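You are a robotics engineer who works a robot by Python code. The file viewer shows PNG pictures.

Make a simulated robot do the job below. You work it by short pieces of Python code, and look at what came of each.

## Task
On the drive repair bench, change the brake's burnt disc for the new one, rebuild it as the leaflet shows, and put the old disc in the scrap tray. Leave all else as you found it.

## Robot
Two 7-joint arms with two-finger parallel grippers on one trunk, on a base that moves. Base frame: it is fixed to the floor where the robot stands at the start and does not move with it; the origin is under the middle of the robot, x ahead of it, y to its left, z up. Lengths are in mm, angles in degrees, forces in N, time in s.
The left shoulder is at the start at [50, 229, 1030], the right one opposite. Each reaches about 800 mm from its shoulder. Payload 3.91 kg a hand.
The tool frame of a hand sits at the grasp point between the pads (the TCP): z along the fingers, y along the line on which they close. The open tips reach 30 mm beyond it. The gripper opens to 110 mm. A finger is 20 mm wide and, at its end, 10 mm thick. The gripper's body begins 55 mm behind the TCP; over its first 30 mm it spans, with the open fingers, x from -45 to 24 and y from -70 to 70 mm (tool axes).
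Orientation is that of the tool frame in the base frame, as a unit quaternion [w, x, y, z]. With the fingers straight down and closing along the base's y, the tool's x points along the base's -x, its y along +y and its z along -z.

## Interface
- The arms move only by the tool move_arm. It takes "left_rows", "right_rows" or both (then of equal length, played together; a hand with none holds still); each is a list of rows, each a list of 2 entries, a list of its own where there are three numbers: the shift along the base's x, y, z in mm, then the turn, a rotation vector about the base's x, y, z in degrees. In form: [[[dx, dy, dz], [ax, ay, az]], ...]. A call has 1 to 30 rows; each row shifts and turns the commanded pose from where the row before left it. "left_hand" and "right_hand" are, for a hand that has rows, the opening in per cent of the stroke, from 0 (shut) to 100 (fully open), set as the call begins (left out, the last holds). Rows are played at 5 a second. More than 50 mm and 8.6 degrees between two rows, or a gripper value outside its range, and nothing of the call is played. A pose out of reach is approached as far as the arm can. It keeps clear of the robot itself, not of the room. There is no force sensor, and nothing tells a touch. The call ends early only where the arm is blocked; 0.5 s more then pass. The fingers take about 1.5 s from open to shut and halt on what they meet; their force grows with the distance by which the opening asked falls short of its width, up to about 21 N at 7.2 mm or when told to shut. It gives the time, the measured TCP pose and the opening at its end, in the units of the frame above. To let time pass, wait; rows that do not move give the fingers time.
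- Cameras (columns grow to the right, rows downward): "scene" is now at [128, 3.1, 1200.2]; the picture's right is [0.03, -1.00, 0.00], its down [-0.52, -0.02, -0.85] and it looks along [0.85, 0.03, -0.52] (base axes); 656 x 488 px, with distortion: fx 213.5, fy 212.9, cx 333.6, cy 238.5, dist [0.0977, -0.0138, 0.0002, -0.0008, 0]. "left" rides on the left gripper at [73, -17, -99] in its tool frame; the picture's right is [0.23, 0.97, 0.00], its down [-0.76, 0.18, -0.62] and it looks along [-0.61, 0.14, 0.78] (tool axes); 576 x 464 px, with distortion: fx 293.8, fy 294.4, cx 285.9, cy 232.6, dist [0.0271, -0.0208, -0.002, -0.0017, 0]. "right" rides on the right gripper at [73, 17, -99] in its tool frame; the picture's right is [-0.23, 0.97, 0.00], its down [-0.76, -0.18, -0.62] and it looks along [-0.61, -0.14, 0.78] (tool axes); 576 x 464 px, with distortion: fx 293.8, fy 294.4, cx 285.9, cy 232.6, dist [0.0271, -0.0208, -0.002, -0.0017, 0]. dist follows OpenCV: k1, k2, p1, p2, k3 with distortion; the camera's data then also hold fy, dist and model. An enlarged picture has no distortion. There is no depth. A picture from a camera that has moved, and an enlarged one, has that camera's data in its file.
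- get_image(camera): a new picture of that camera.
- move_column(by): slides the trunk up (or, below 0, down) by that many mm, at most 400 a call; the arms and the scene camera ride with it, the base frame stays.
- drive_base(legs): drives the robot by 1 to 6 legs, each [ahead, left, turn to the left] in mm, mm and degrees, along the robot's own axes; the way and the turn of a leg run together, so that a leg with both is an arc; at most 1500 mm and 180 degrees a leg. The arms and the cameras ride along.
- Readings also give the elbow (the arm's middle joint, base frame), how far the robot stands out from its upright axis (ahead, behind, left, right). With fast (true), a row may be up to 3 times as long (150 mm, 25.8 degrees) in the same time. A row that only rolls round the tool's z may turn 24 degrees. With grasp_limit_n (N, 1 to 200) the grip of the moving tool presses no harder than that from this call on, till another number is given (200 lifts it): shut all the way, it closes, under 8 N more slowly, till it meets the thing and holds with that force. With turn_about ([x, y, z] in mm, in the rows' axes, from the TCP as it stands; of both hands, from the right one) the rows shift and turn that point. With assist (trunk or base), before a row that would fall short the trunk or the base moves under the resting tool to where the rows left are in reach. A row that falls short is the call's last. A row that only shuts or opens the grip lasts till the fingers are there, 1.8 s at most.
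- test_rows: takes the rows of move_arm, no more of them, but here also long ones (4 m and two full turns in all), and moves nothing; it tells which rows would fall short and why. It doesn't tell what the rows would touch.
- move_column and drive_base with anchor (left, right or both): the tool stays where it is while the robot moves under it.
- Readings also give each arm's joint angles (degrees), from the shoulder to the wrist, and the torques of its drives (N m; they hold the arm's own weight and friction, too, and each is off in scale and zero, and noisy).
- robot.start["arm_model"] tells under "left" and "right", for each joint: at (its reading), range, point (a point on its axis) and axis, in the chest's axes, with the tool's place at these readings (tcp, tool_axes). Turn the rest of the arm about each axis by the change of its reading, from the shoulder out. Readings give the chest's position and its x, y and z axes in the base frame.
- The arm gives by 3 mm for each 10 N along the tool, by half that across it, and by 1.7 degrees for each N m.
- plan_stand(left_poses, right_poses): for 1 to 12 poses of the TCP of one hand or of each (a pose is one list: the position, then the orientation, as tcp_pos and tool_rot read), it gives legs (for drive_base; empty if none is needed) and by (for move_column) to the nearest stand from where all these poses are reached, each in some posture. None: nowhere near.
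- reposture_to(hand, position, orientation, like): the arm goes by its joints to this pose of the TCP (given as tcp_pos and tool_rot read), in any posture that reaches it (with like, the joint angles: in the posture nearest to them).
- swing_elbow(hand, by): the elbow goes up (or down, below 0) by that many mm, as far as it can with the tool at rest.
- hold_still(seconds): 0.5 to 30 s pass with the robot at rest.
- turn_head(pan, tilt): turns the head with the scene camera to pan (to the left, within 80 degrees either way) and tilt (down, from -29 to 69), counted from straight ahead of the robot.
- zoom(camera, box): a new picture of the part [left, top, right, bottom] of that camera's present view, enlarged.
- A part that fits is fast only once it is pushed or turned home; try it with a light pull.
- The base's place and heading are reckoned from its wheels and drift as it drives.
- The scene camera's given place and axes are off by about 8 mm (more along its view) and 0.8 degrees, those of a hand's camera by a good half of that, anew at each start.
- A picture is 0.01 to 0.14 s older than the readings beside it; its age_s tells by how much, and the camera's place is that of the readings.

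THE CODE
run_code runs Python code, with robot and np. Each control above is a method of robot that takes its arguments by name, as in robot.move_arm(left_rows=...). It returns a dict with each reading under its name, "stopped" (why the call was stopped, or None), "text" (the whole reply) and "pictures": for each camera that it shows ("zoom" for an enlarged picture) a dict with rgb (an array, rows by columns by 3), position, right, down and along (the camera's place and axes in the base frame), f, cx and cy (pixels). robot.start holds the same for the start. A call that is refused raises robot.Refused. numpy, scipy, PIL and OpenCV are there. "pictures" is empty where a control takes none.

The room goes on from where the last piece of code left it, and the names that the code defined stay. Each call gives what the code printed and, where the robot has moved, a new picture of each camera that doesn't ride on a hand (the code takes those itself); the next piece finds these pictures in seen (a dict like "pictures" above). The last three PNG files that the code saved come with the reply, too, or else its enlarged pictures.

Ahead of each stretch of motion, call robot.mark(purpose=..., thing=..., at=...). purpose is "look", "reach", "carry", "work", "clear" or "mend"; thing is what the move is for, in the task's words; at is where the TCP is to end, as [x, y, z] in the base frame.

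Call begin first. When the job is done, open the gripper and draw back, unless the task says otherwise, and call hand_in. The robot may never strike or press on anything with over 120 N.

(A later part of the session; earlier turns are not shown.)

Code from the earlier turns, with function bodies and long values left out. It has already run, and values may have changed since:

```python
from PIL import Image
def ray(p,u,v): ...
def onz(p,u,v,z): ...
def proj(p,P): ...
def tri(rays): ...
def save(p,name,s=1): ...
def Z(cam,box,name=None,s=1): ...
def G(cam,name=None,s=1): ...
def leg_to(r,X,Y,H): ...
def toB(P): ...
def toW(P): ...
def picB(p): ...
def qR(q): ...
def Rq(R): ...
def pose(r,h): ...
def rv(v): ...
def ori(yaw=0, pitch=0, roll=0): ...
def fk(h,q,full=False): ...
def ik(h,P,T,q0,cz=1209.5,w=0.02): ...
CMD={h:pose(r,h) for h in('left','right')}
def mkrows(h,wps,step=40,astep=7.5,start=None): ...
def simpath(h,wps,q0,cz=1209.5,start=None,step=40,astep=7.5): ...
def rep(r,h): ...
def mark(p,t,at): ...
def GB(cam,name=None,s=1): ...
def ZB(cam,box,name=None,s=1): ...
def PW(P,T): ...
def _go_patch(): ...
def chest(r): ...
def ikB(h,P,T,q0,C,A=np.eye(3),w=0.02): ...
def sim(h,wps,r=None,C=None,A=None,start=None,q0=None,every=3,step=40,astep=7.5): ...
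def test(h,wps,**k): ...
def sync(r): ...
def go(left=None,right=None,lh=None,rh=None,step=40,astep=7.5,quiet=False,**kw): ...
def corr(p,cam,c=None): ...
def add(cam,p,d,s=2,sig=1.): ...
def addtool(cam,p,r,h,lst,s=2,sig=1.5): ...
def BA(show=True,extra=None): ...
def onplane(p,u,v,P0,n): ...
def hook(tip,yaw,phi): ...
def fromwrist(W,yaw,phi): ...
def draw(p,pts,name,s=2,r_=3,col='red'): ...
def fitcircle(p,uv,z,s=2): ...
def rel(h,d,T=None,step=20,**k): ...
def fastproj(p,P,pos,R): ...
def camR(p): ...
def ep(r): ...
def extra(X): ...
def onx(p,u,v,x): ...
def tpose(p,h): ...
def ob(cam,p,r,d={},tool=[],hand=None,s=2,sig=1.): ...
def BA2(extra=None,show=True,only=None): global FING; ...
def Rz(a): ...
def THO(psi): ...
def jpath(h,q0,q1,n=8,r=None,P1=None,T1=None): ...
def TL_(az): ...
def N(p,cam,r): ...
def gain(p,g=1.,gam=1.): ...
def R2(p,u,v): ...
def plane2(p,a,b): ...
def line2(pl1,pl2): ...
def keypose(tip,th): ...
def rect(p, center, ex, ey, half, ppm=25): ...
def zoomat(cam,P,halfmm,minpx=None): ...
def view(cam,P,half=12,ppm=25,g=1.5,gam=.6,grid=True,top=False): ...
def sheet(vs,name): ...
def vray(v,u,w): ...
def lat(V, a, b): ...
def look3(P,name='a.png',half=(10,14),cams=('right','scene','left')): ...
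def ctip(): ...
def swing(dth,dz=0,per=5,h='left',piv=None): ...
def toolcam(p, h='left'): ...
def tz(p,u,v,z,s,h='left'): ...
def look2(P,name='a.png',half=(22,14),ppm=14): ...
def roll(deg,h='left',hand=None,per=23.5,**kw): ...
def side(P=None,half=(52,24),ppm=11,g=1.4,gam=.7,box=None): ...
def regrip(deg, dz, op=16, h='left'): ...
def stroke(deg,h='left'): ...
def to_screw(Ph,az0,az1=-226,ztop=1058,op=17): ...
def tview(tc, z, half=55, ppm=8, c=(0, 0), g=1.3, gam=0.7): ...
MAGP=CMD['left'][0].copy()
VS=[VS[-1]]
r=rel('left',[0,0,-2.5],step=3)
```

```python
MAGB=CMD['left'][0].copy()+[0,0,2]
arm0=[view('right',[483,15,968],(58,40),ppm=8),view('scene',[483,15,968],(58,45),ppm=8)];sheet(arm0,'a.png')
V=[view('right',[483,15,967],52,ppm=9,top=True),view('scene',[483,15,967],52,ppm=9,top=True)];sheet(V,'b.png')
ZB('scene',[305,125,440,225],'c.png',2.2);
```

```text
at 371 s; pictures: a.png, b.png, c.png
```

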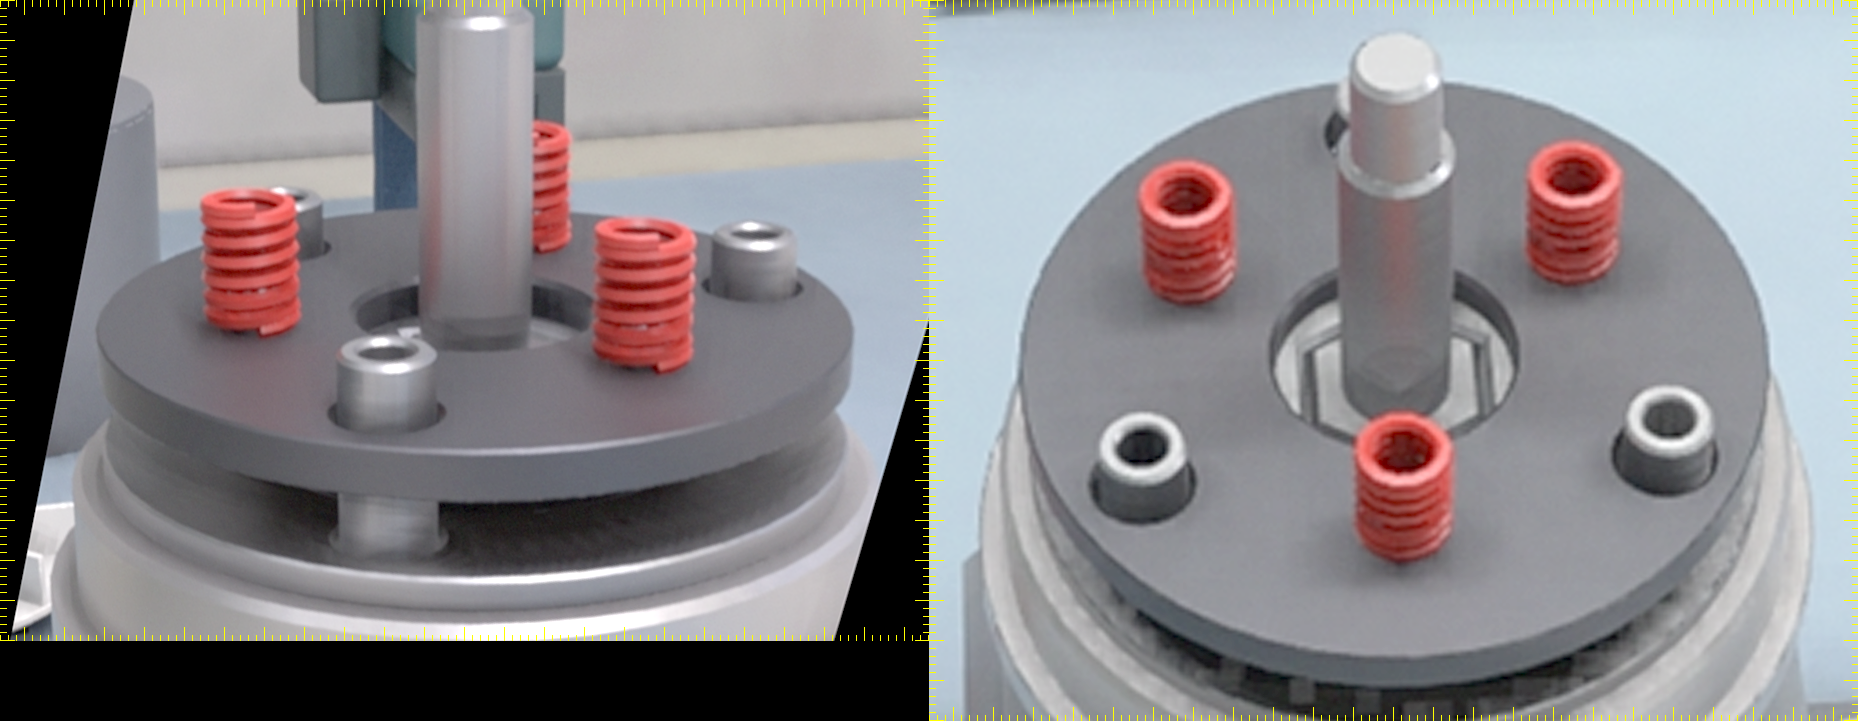

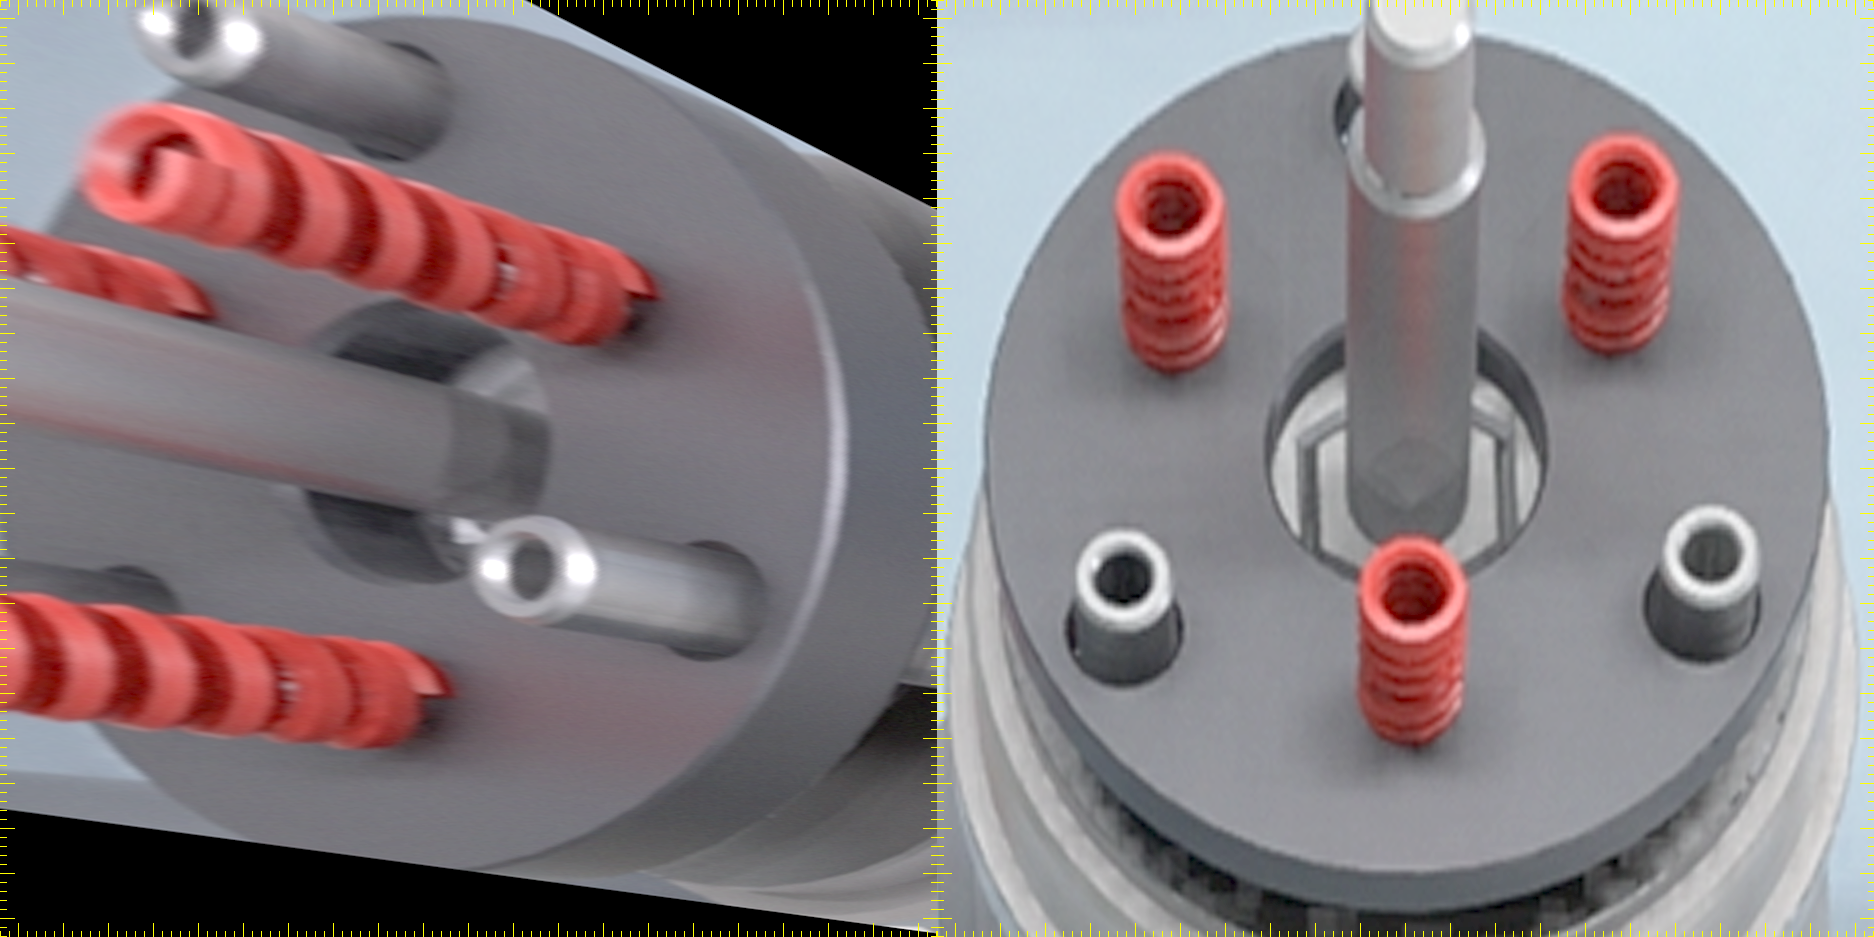

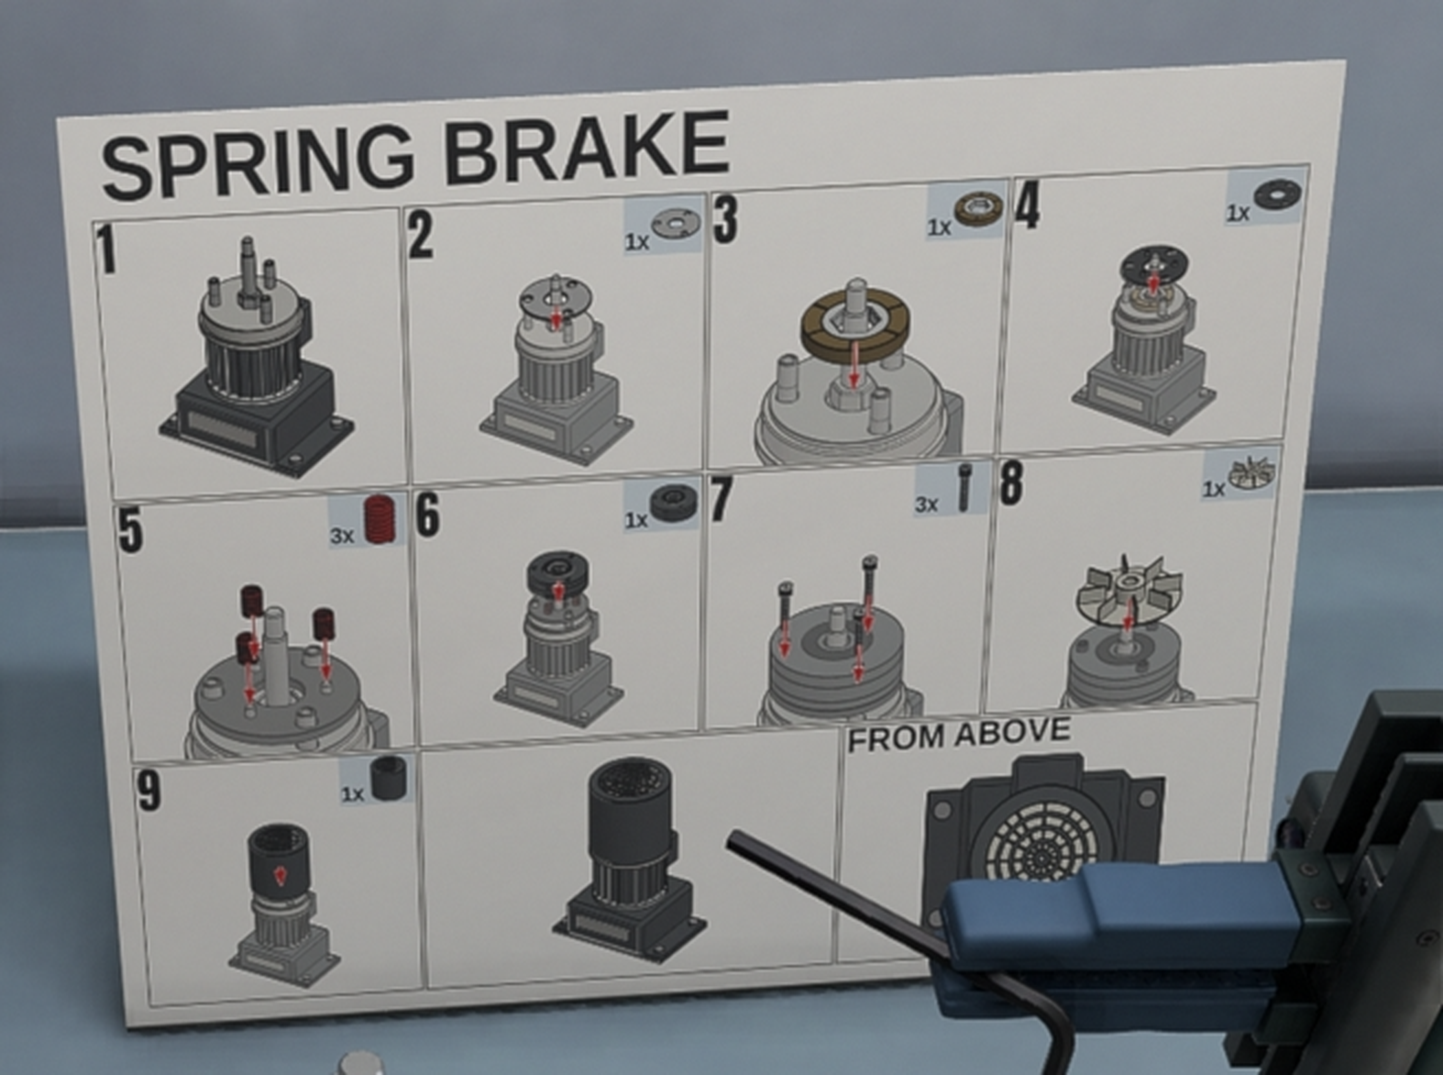

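```python
mark('clear','magnet body',[570,455,885])
go(left=[(None,None)],lh=100,quiet=True)
go(left=[([570,455,885],None,18)],quiet=True)
ARMP=np.array([MAGP[0],MAGP[1],990.6])
mark('reach','armature plate',ARMP)
go(left=[([555,400,950],None,45),([505,150,1055],None,48),([486,30,1064],None,42),(np.r_[ARMP[:2],1052],None,20),(np.r_[ARMP[:2],1005],None,16)])
zl=ZB('left',[150,40,430,270]);tc=toolcam(zl)
Image.fromarray(tview(tc,36.3)).save('b.png')
V=[view('right',[483,15,968],(58,30),ppm=8),view('scene',[483,15,968],(65,45),ppm=8)];sheet(V,'a.png')
```

```text
left P [ 484.9   16.3 1007.1] err [ 0.8 -2.   2.1] rot [0.1 0.1 0.1] gap 110.1 q [  73.   10.  -80.   81. -108.   94.   71.]
at 377 s; pictures: scene, b.png, a.png
```

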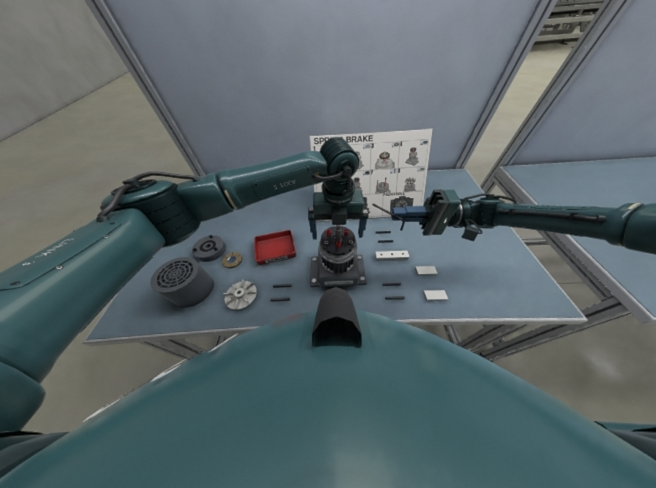

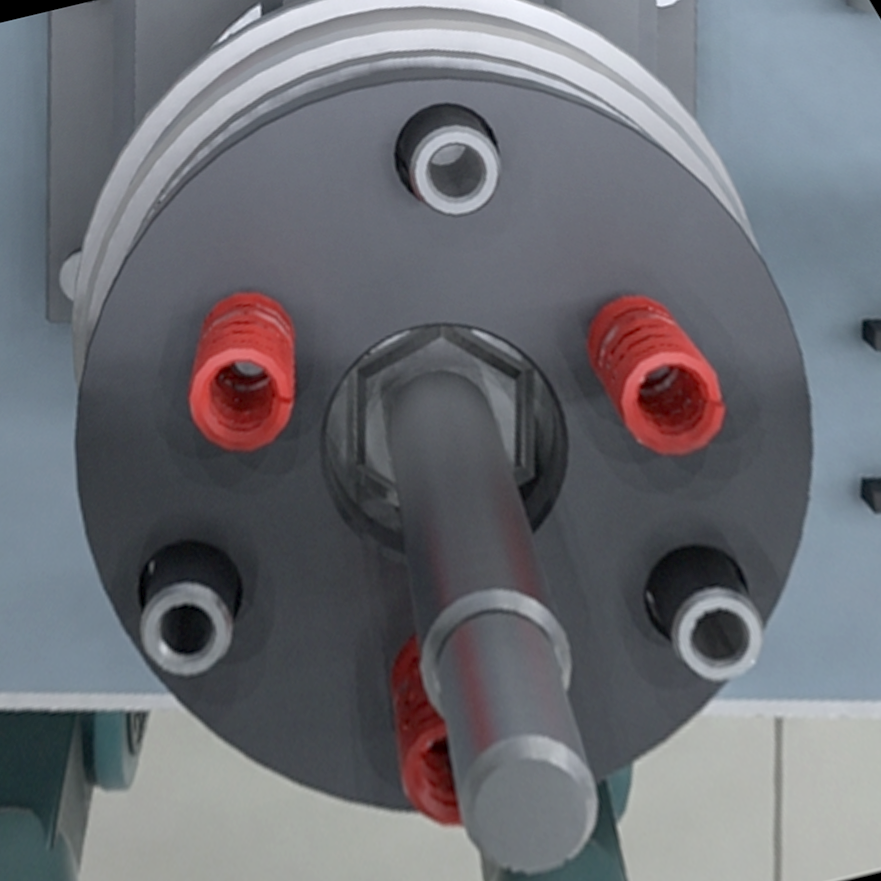

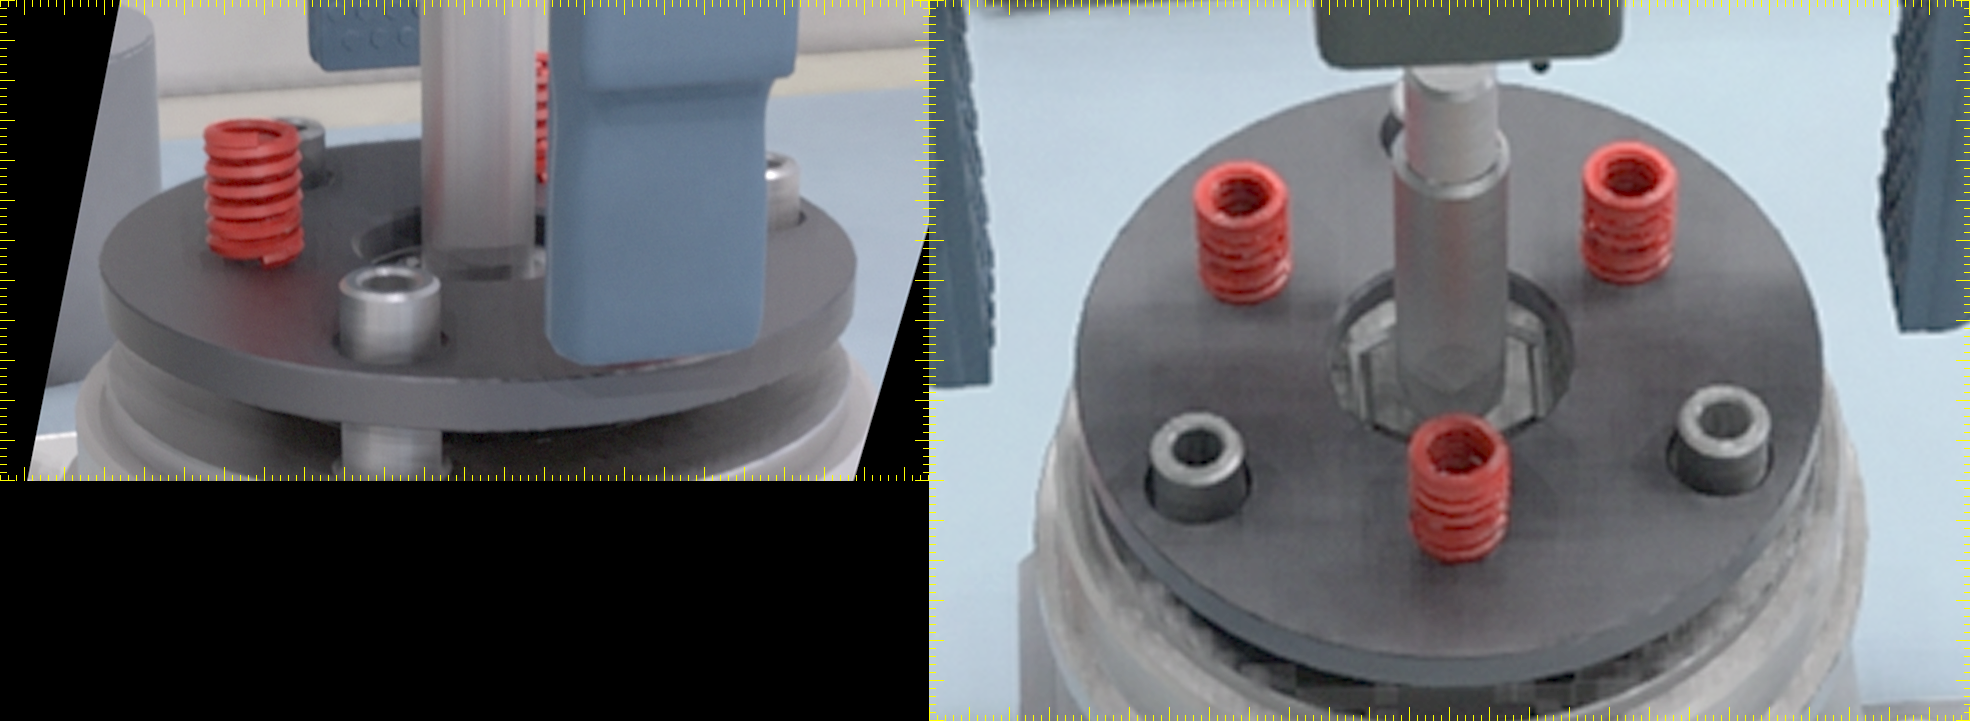

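```python
T=CMD['left'][1]
rel('left',T@np.array([-0.6,0.5,0])+[0,0,-14.4],step=7)
ARMP=CMD['left'][0].copy()
r=go(left=[(None,None)],lh=0);print(r['left_joint torques']);ARMR=pose(r,'left')
ar0=ZB('left',[150,50,430,290]);Image.fromarray(tview(toolcam(ar0),21.9)).save('b.png')
ar0v=[view('right',[483,15,968],(58,30),ppm=8),view('scene',[483,15,968],(60,45),ppm=8)]
RIP=np.array([406,185,836.])
mark('carry','armature plate with its springs',RIP)
r=go(left=[(ARMP+[0,0,6],None,3),(ARMP+[0,0,20],None,7)]);print(r['left_joint torques'])
ar1v=[view('right',[483,15,975],(58,35),ppm=8),view('scene',[483,15,975],(60,45),ppm=8)];sheet(ar1v,'a.png')
ar1=ZB('left',[150,50,430,290]);Image.fromarray(tview(toolcam(ar1),21.9)).save('c.png')
```

```text
left P [481.9  15.7 992. ] err [-1.7 -2.   1.4] rot [0.  0.  0.1] gap 110.1 q [  72.   10.  -81.   80. -109.   93.   71.]
left P [481.9  15.7 992.2] err [-1.7 -2.   1.6] rot [0.  0.  0.1] gap 93.3 q [  72.   10.  -81.   80. -109.   93.   71.]
[16.49, -0.57, 4.45, 1.98, 0.17, -0.05, 0.1]
left P [ 483.2   14.6 1013.9] err [-0.4 -3.1  3.3] rot [0.  0.  0.1] gap 86.4 q [  74.   10.  -79.   81. -107.   95.   72.]
[15.87, -0.19, 4.55, 1.85, 0.1, -0.01, 0.03]
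at 382 s; pictures: scene, b.png, a.png, c.png
```

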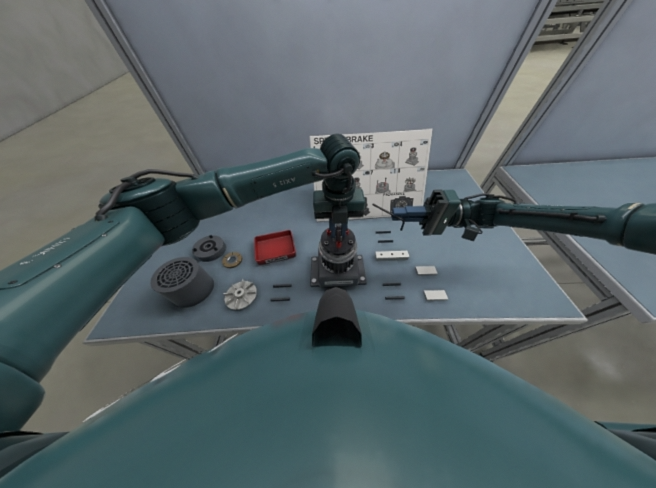

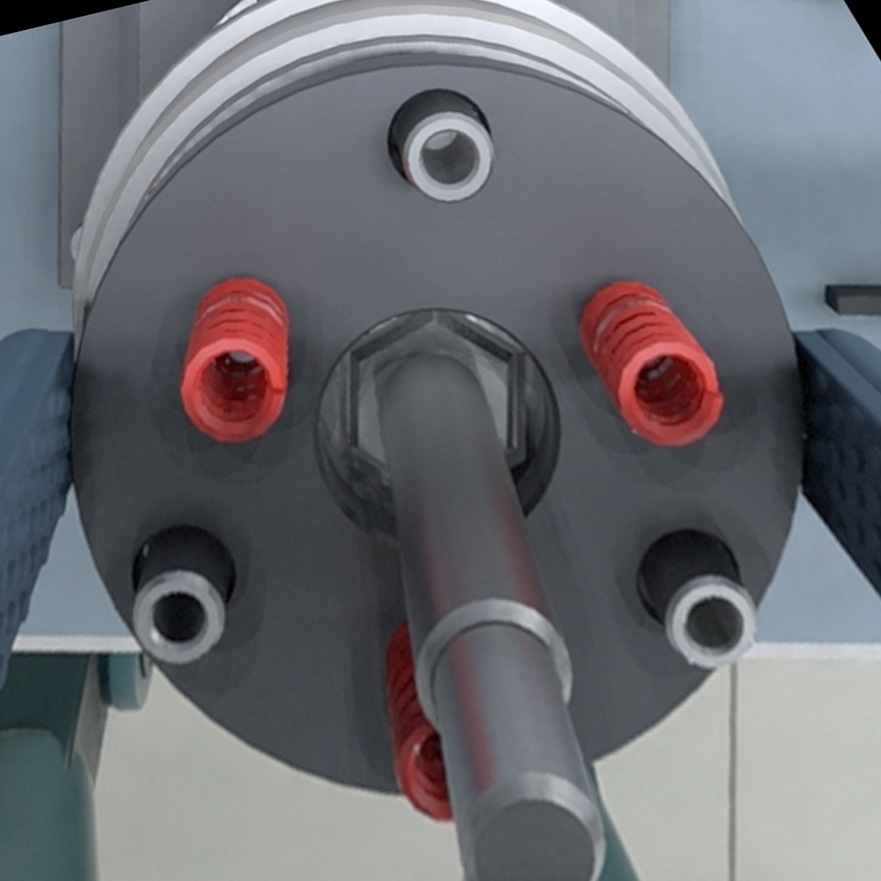

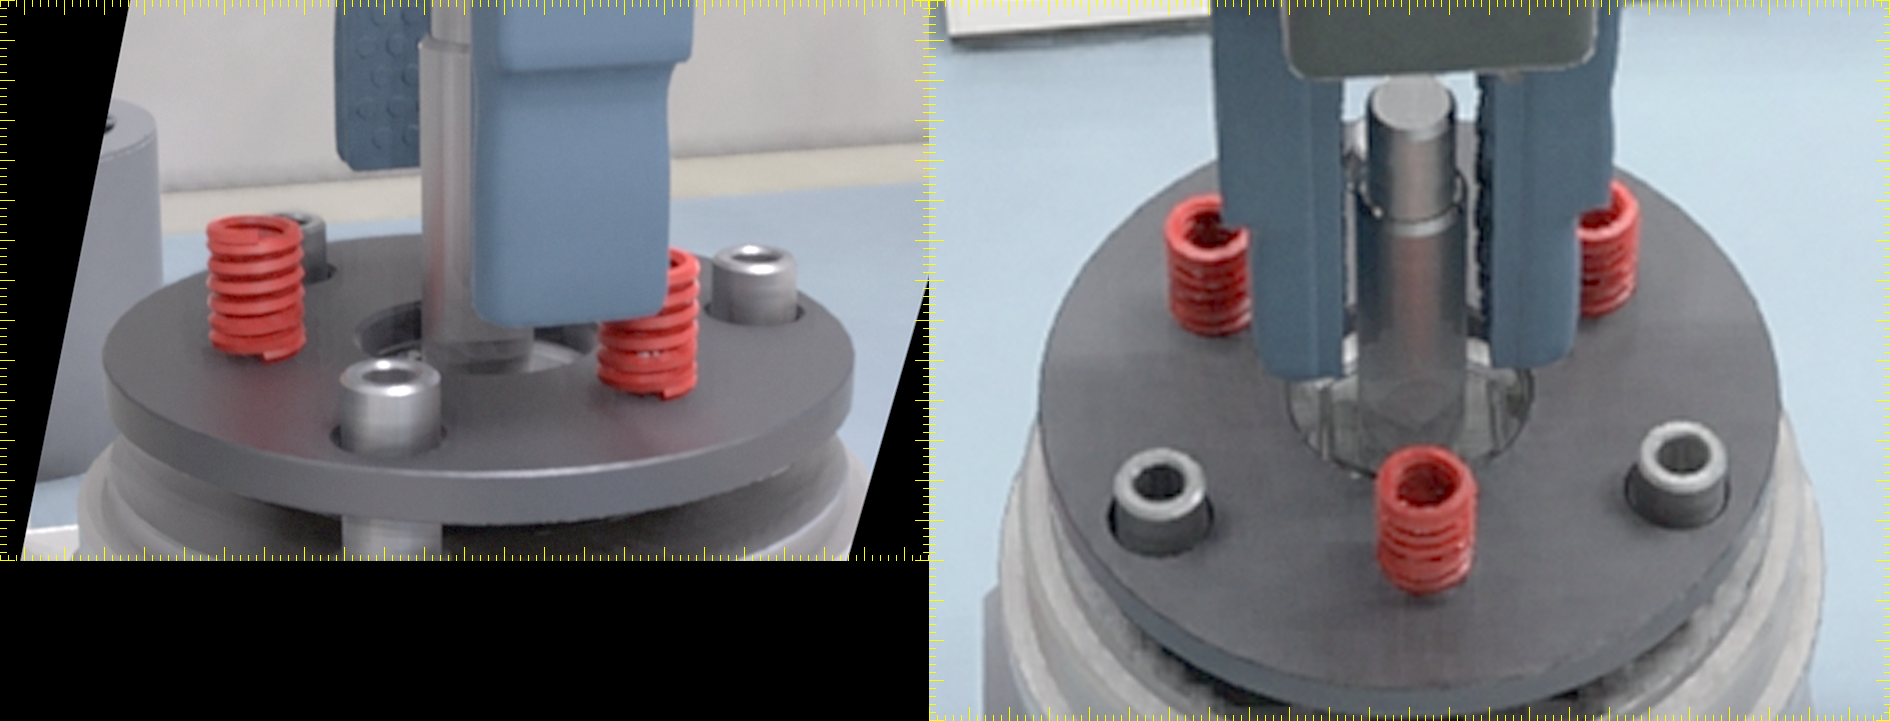

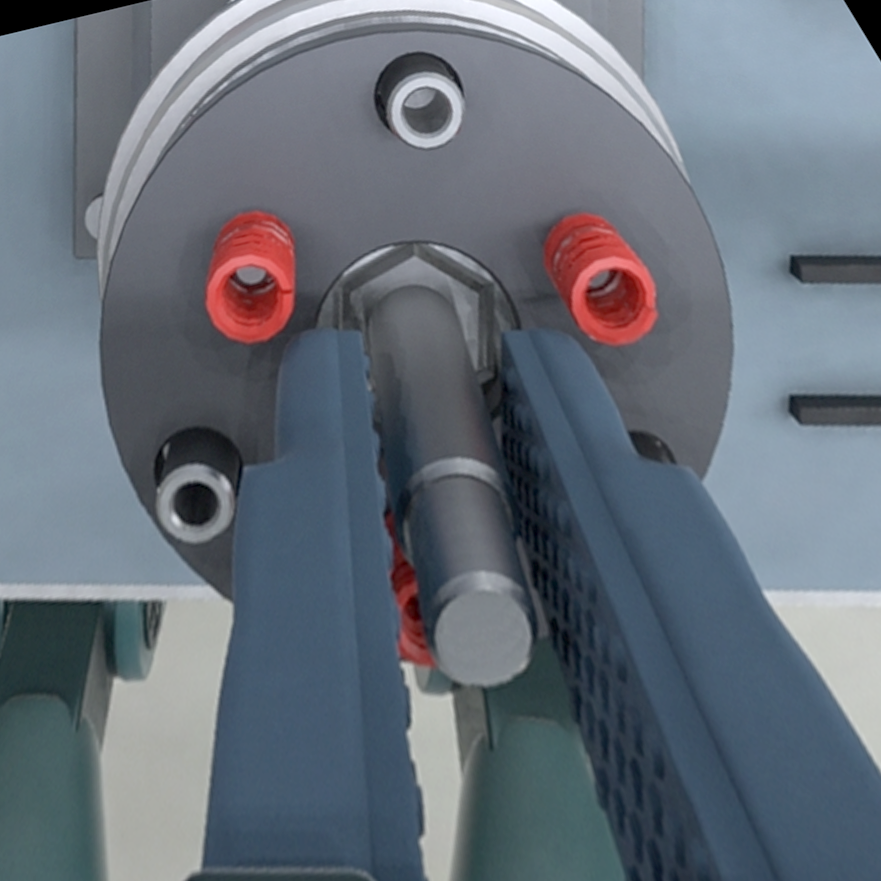

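```python
V=[view('right',[483,15,968],(58,30),ppm=8),view('scene',[483,15,968],(60,45),ppm=8)];sheet(V,'a.png')
sheet(ar0v,'b.png')
g=GB('left','c.png',1.5);print({k:v for k,v in g.items() if k not in('rgb',)}.keys())
```

```text
dict_keys(['position', 'right', 'down', 'along', 'f', 'cx', 'cy', 'fy', 'dist', 'model', 'age_s'])
at 382 s; pictures: a.png, b.png, c.png
```

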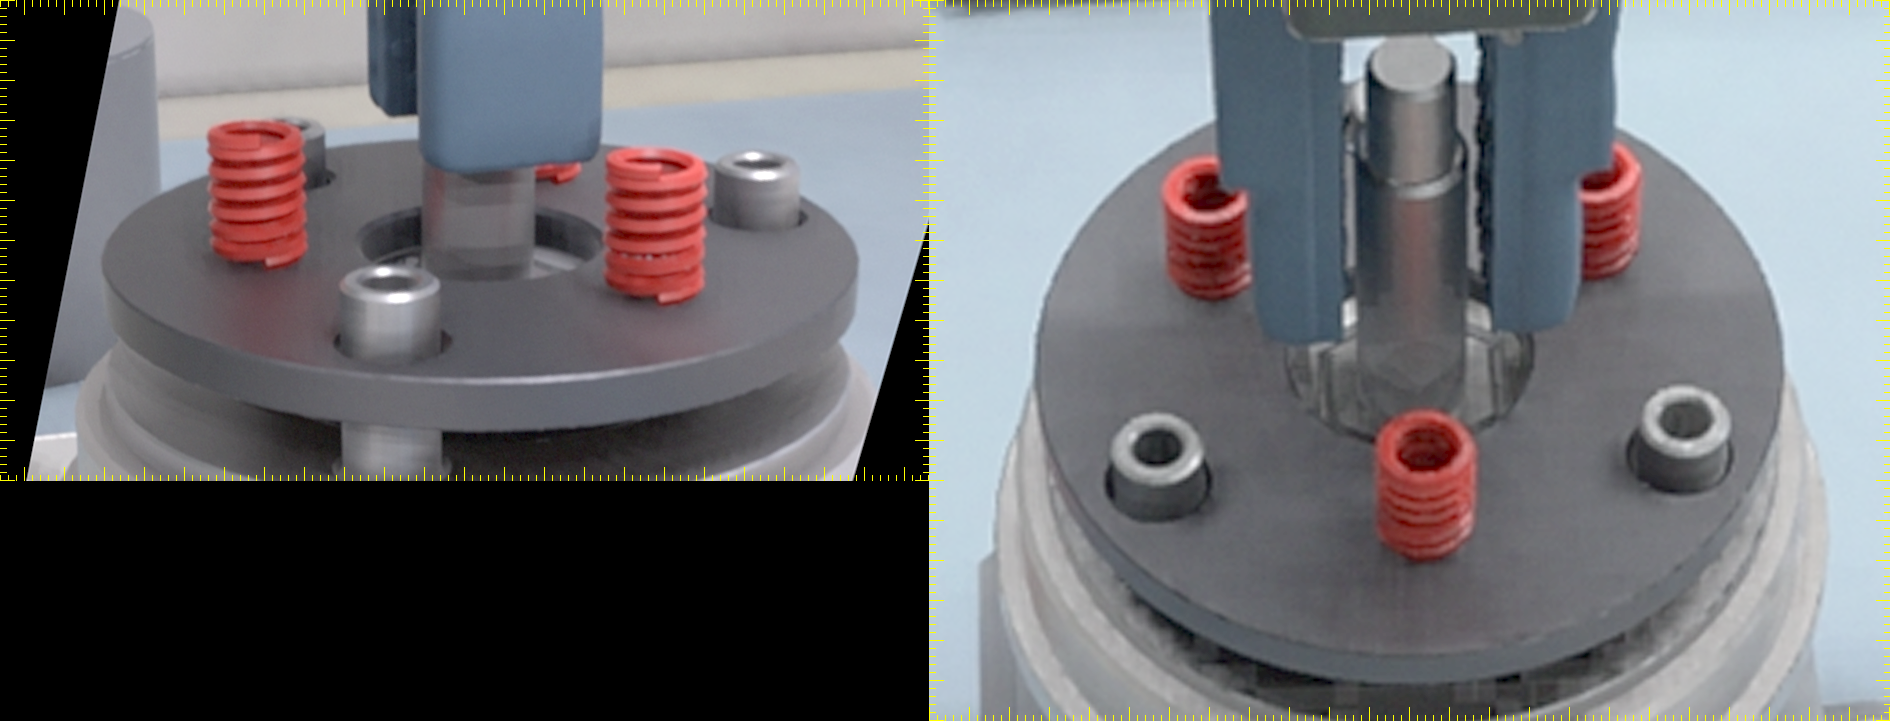

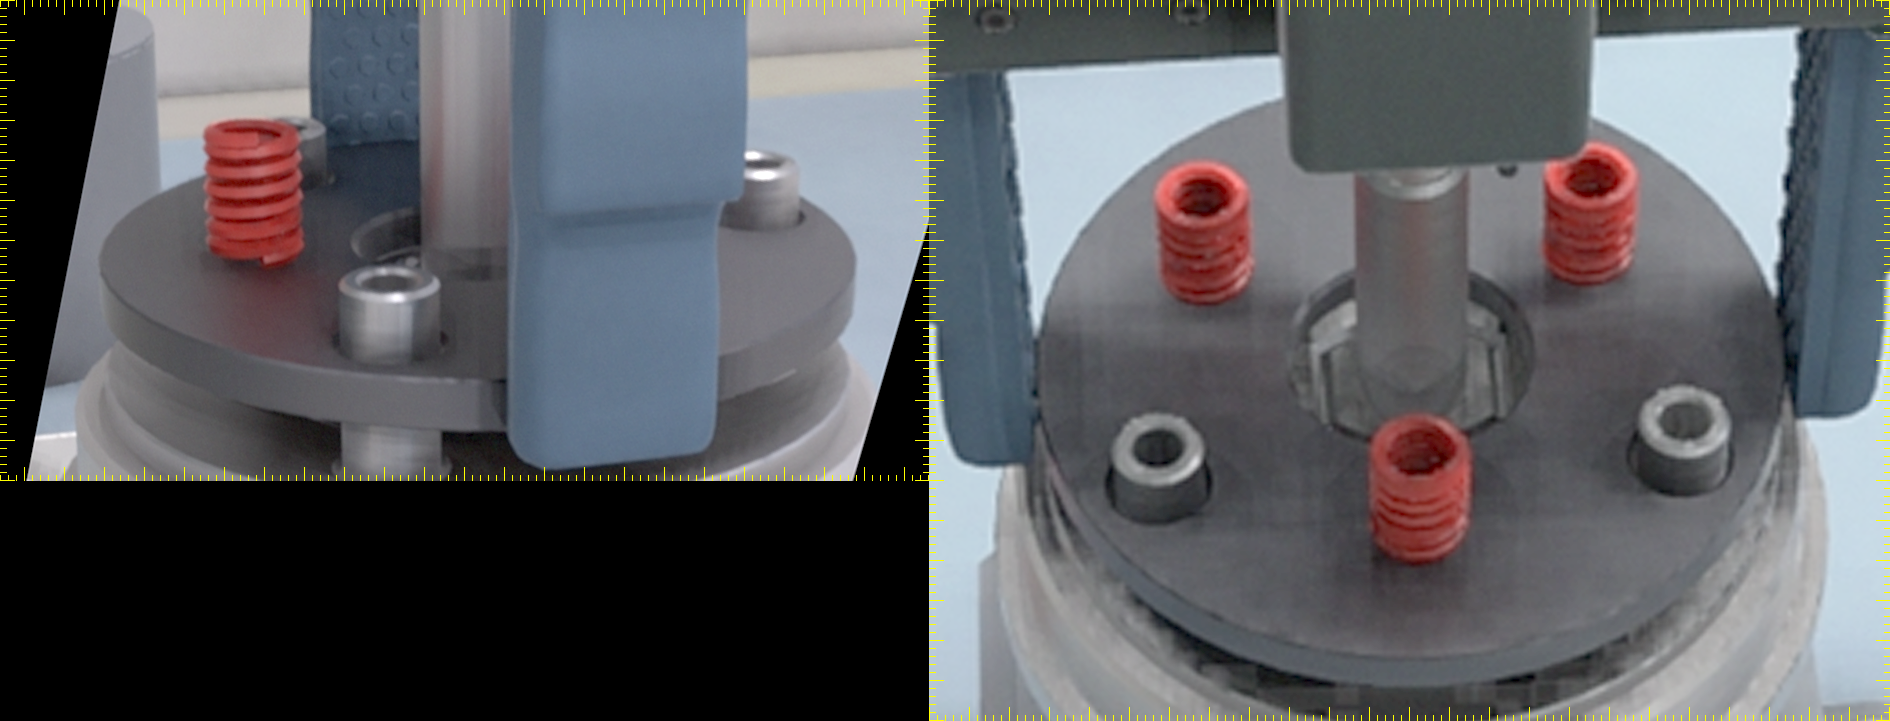

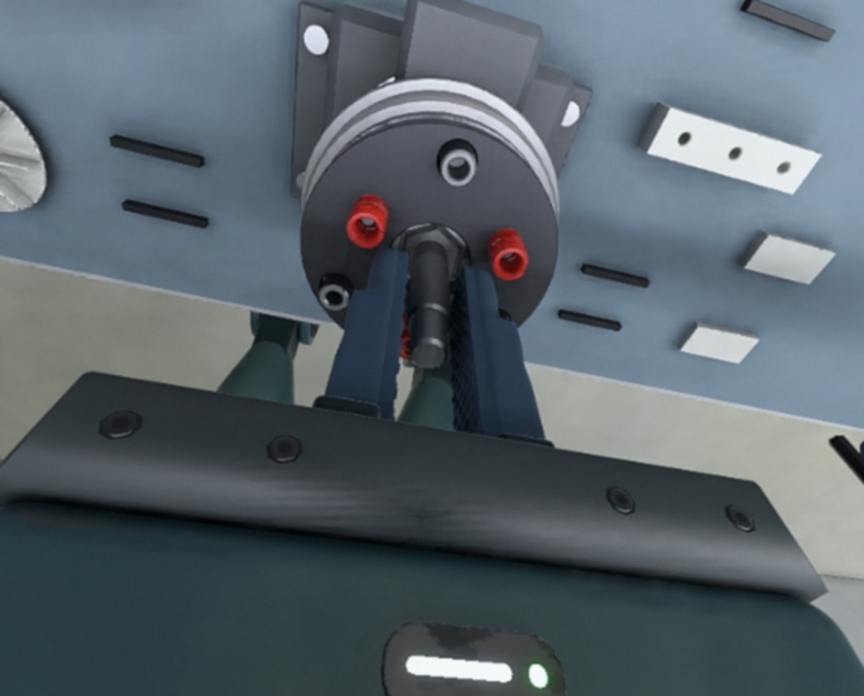

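```python
mark('mend','armature plate',ARMP)
go(left=[(None,None),(CMD['left'][0]+[0,0,6],None)],lh=19)
go(left=[(None,None)],lh=100,quiet=True)
go(left=[(ARMP+[0,0,12],None,14),(ARMP+[0,0,-1.0],None,5)])
ar0=ZB('left',[150,50,430,290]);Image.fromarray(tview(toolcam(ar0),21.2)).save('b.png')
V=[view('right',[483,15,968],(58,30),ppm=8),view('scene',[483,15,968],(60,45),ppm=8)];sheet(V,'a.png')
```

```text
left P [ 481.9   15.  1018.4] err [-1.7 -2.7  1.8] rot [0.  0.  0.1] gap 20.6 q [  74.   10.  -79.   82. -107.   95.   72.]
left P [484.   15.  991.7] err [ 0.4 -2.8  2.1] rot [0.  0.  0.1] gap 109.9 q [  72.   10.  -81.   80. -108.   93.   71.]
at 385 s; pictures: scene, b.png, a.png
```

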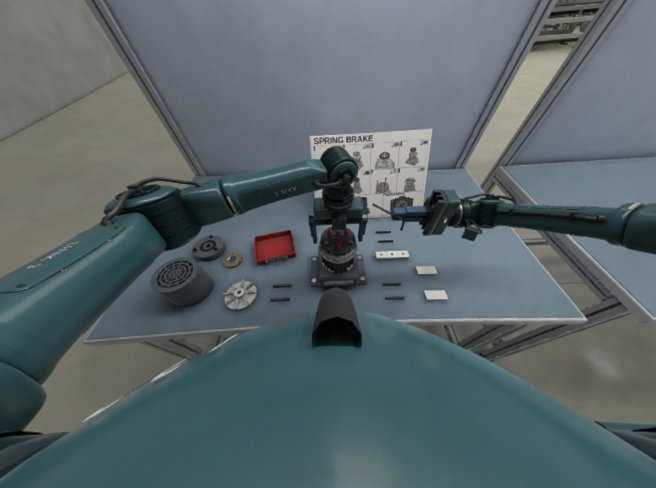

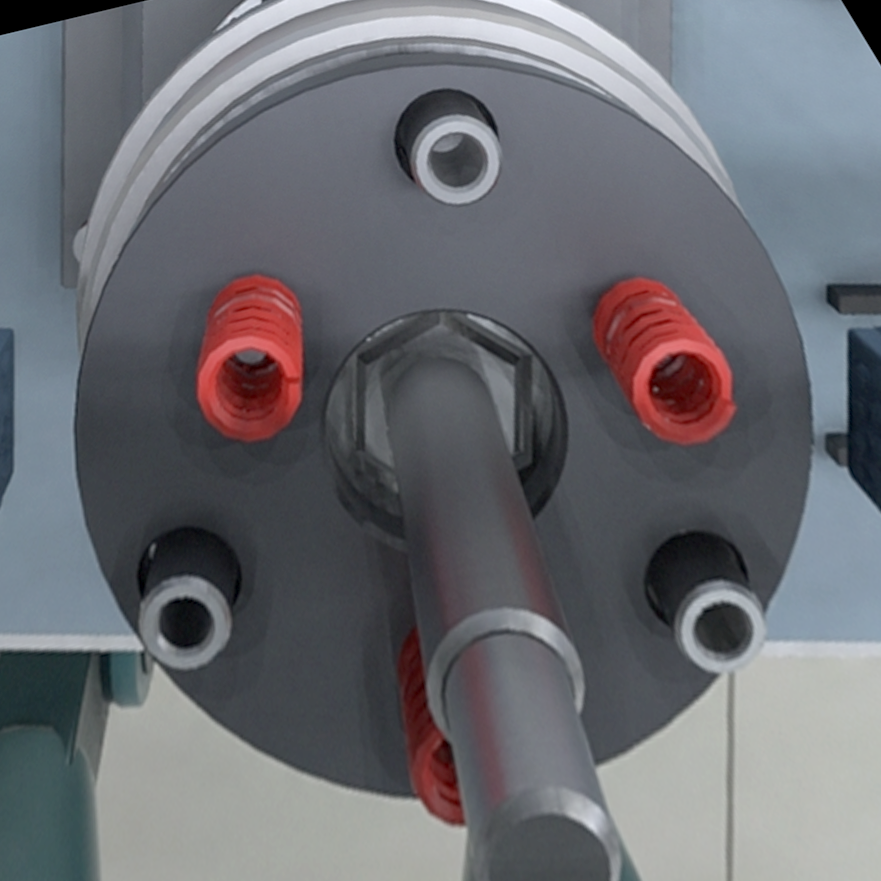

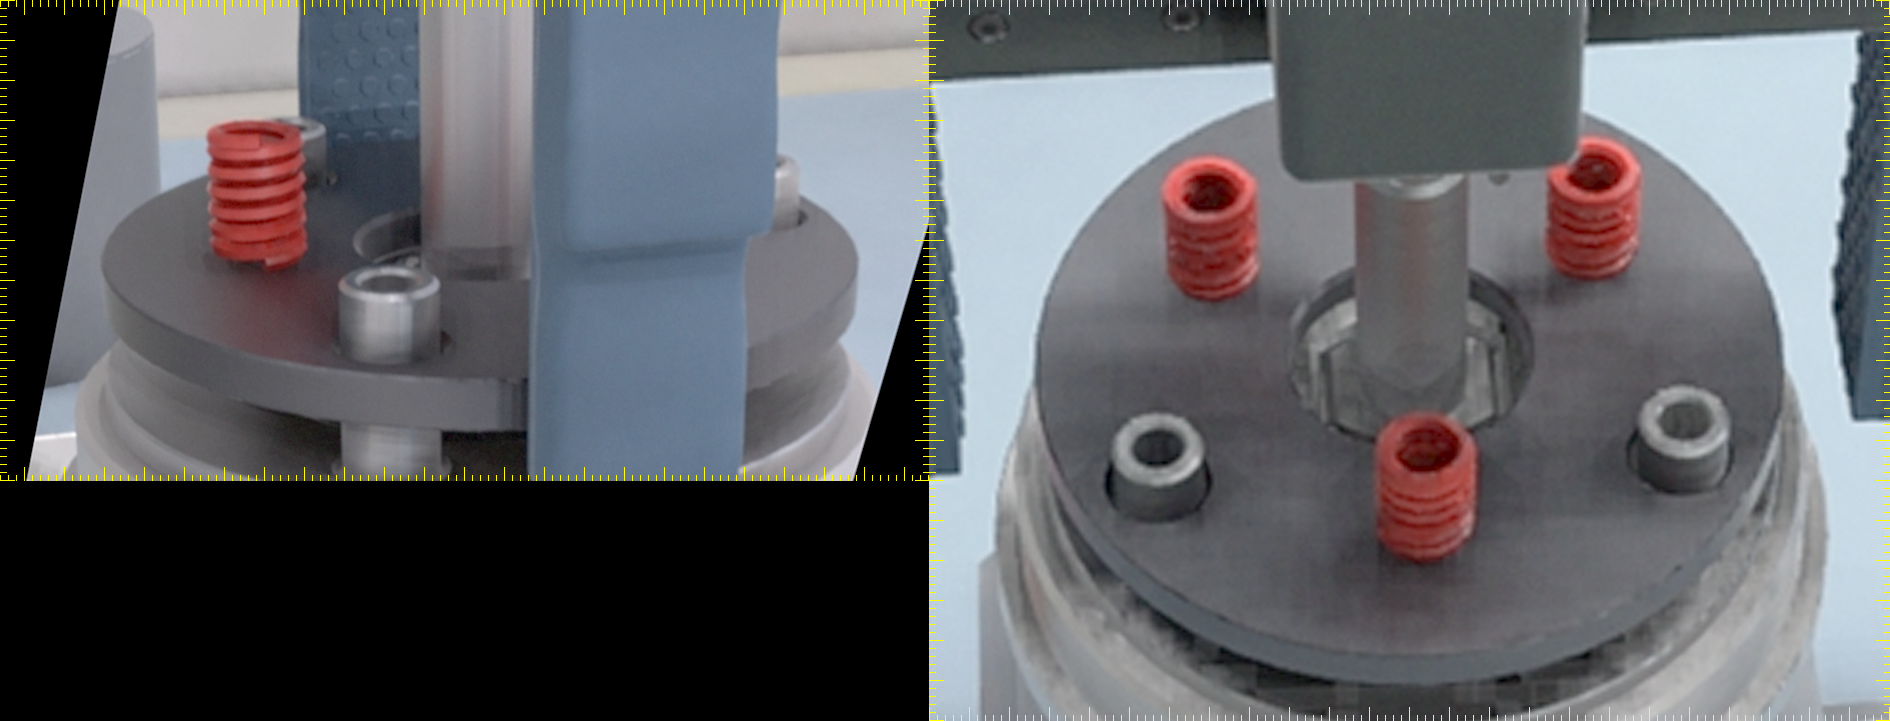

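```python
T=CMD['left'][1]
rel('left',T@np.array([1.2,0.45,0]),quiet=True)
r=go(left=[(None,None)],lh=74);print(r['left_joint torques'])
ARMP=CMD['left'][0].copy()
def snap(z=21.2,c=(0,0),half=50,ppm=5):
    zl=ZB('left',[150,50,430,290]);return dict(I=Image.fromarray(tview(toolcam(zl),z,half,ppm,c)),raw=zl)
SV=[view('right',[483,15,968],(52,22),ppm=6)];TVW=[snap()]
for k in range(2):
    r=rel('left',[0,0,3]);print(r['left_joint torques'])
    SV.append(view('right',[483,15,968],(52,22),ppm=6));TVW.append(snap())
sheet(SV,'a.png');sheet(TVW,'b.png')
```

```text
left P [484.8  15.7 992.1] err [-0.  -1.7  2.5] rot [-0.1 -0.1  0.1] gap 93.4 q [  72.   10.  -81.   80. -108.   93.   71.]
[15.6, -0.27, 4.64, 1.84, 0.04, 0.09, 0.06]
left P [483.9  16.8 994.2] err [-0.9 -0.5  1.6] rot [0.  0.  0.1] gap 93.3 q [  72.   10.  -81.   80. -108.   93.   71.]
[18.97, -0.38, 5.75, 2.3, 0.1, 0.05, 0.15]
left P [485.3  15.  998.9] err [ 0.5 -2.4  3.3] rot [0.  0.  0.1] gap 93.3 q [  72.   10.  -80.   80. -108.   93.   71.]
[18.43, -0.75, 5.75, 1.85, -0.02, 0.14, 0.04]
at 388 s; pictures: scene, a.png, b.png
```

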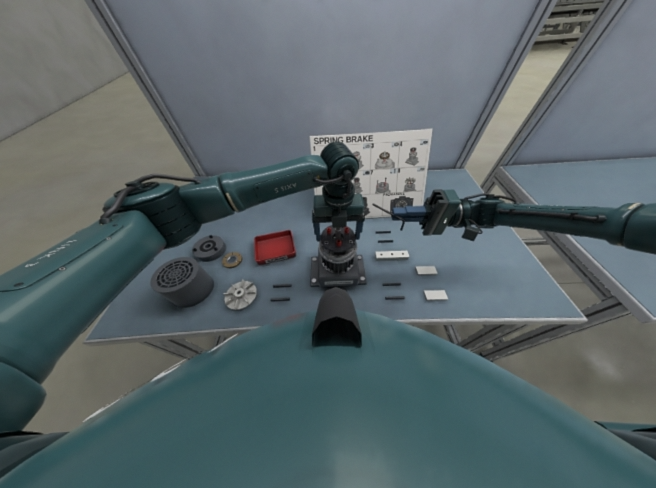

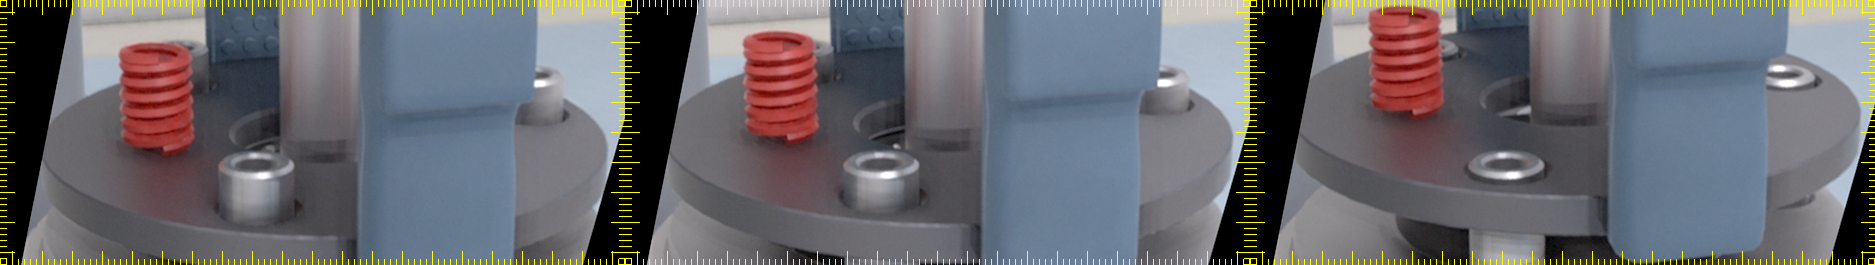

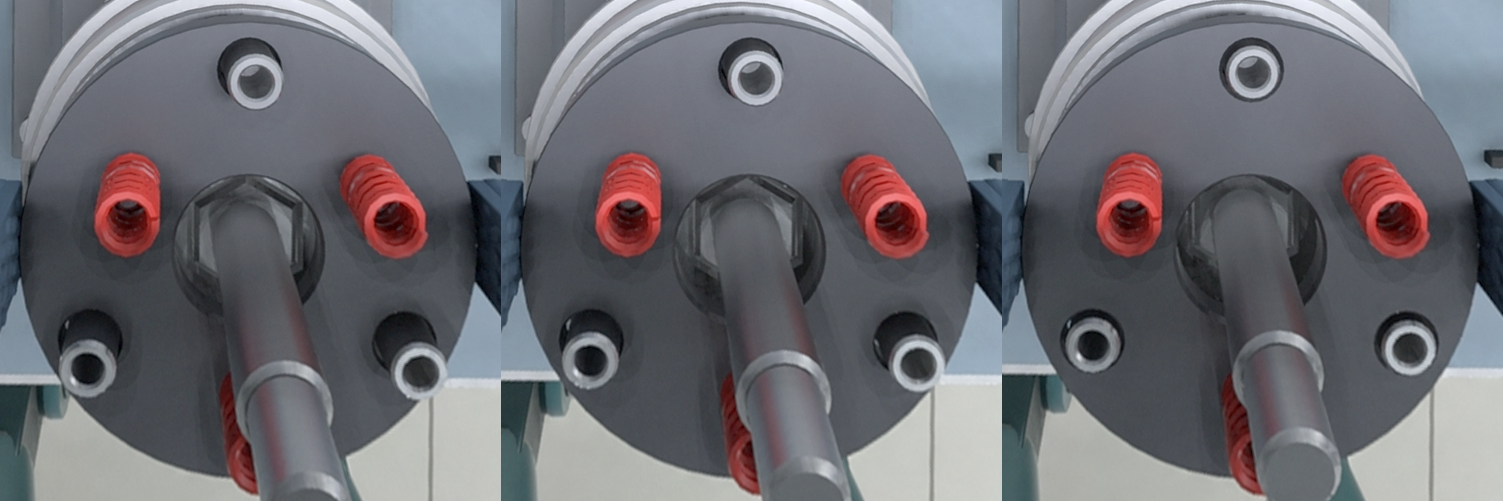

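```python
mark('carry','armature plate with its springs',RIP)
SV=[];TVW=[]
for k in range(2):
    r=rel('left',[0,0,3.5]);print(r['left_joint torques'])
    SV.append(view('right',[483,15,975],(52,25),ppm=8));TVW.append(snap(ppm=7))
    if r['left_finger_gap']<92 or r['left_joint torques'][0]>21: break
sheet(SV,'a.png');sheet(TVW,'b.png')
```

```text
left P [ 484.7   13.7 1002.4] err [-0.1 -3.7  3.3] rot [0.  0.  0.1] gap 93.3 q [  73.   10.  -80.   80. -108.   94.   71.]
[18.39, -0.27, 5.85, 2.16, 0.04, 0.1, 0.07]
left P [ 483.9   14.8 1004.6] err [-0.9 -2.6  2. ] rot [0.  0.  0.1] gap 93.3 q [  73.   10.  -80.   81. -108.   94.   71.]
[18.54, -0.38, 6.04, 1.83, 0.16, 0.08, 0.01]
at 389 s; pictures: scene, a.png, b.png
```

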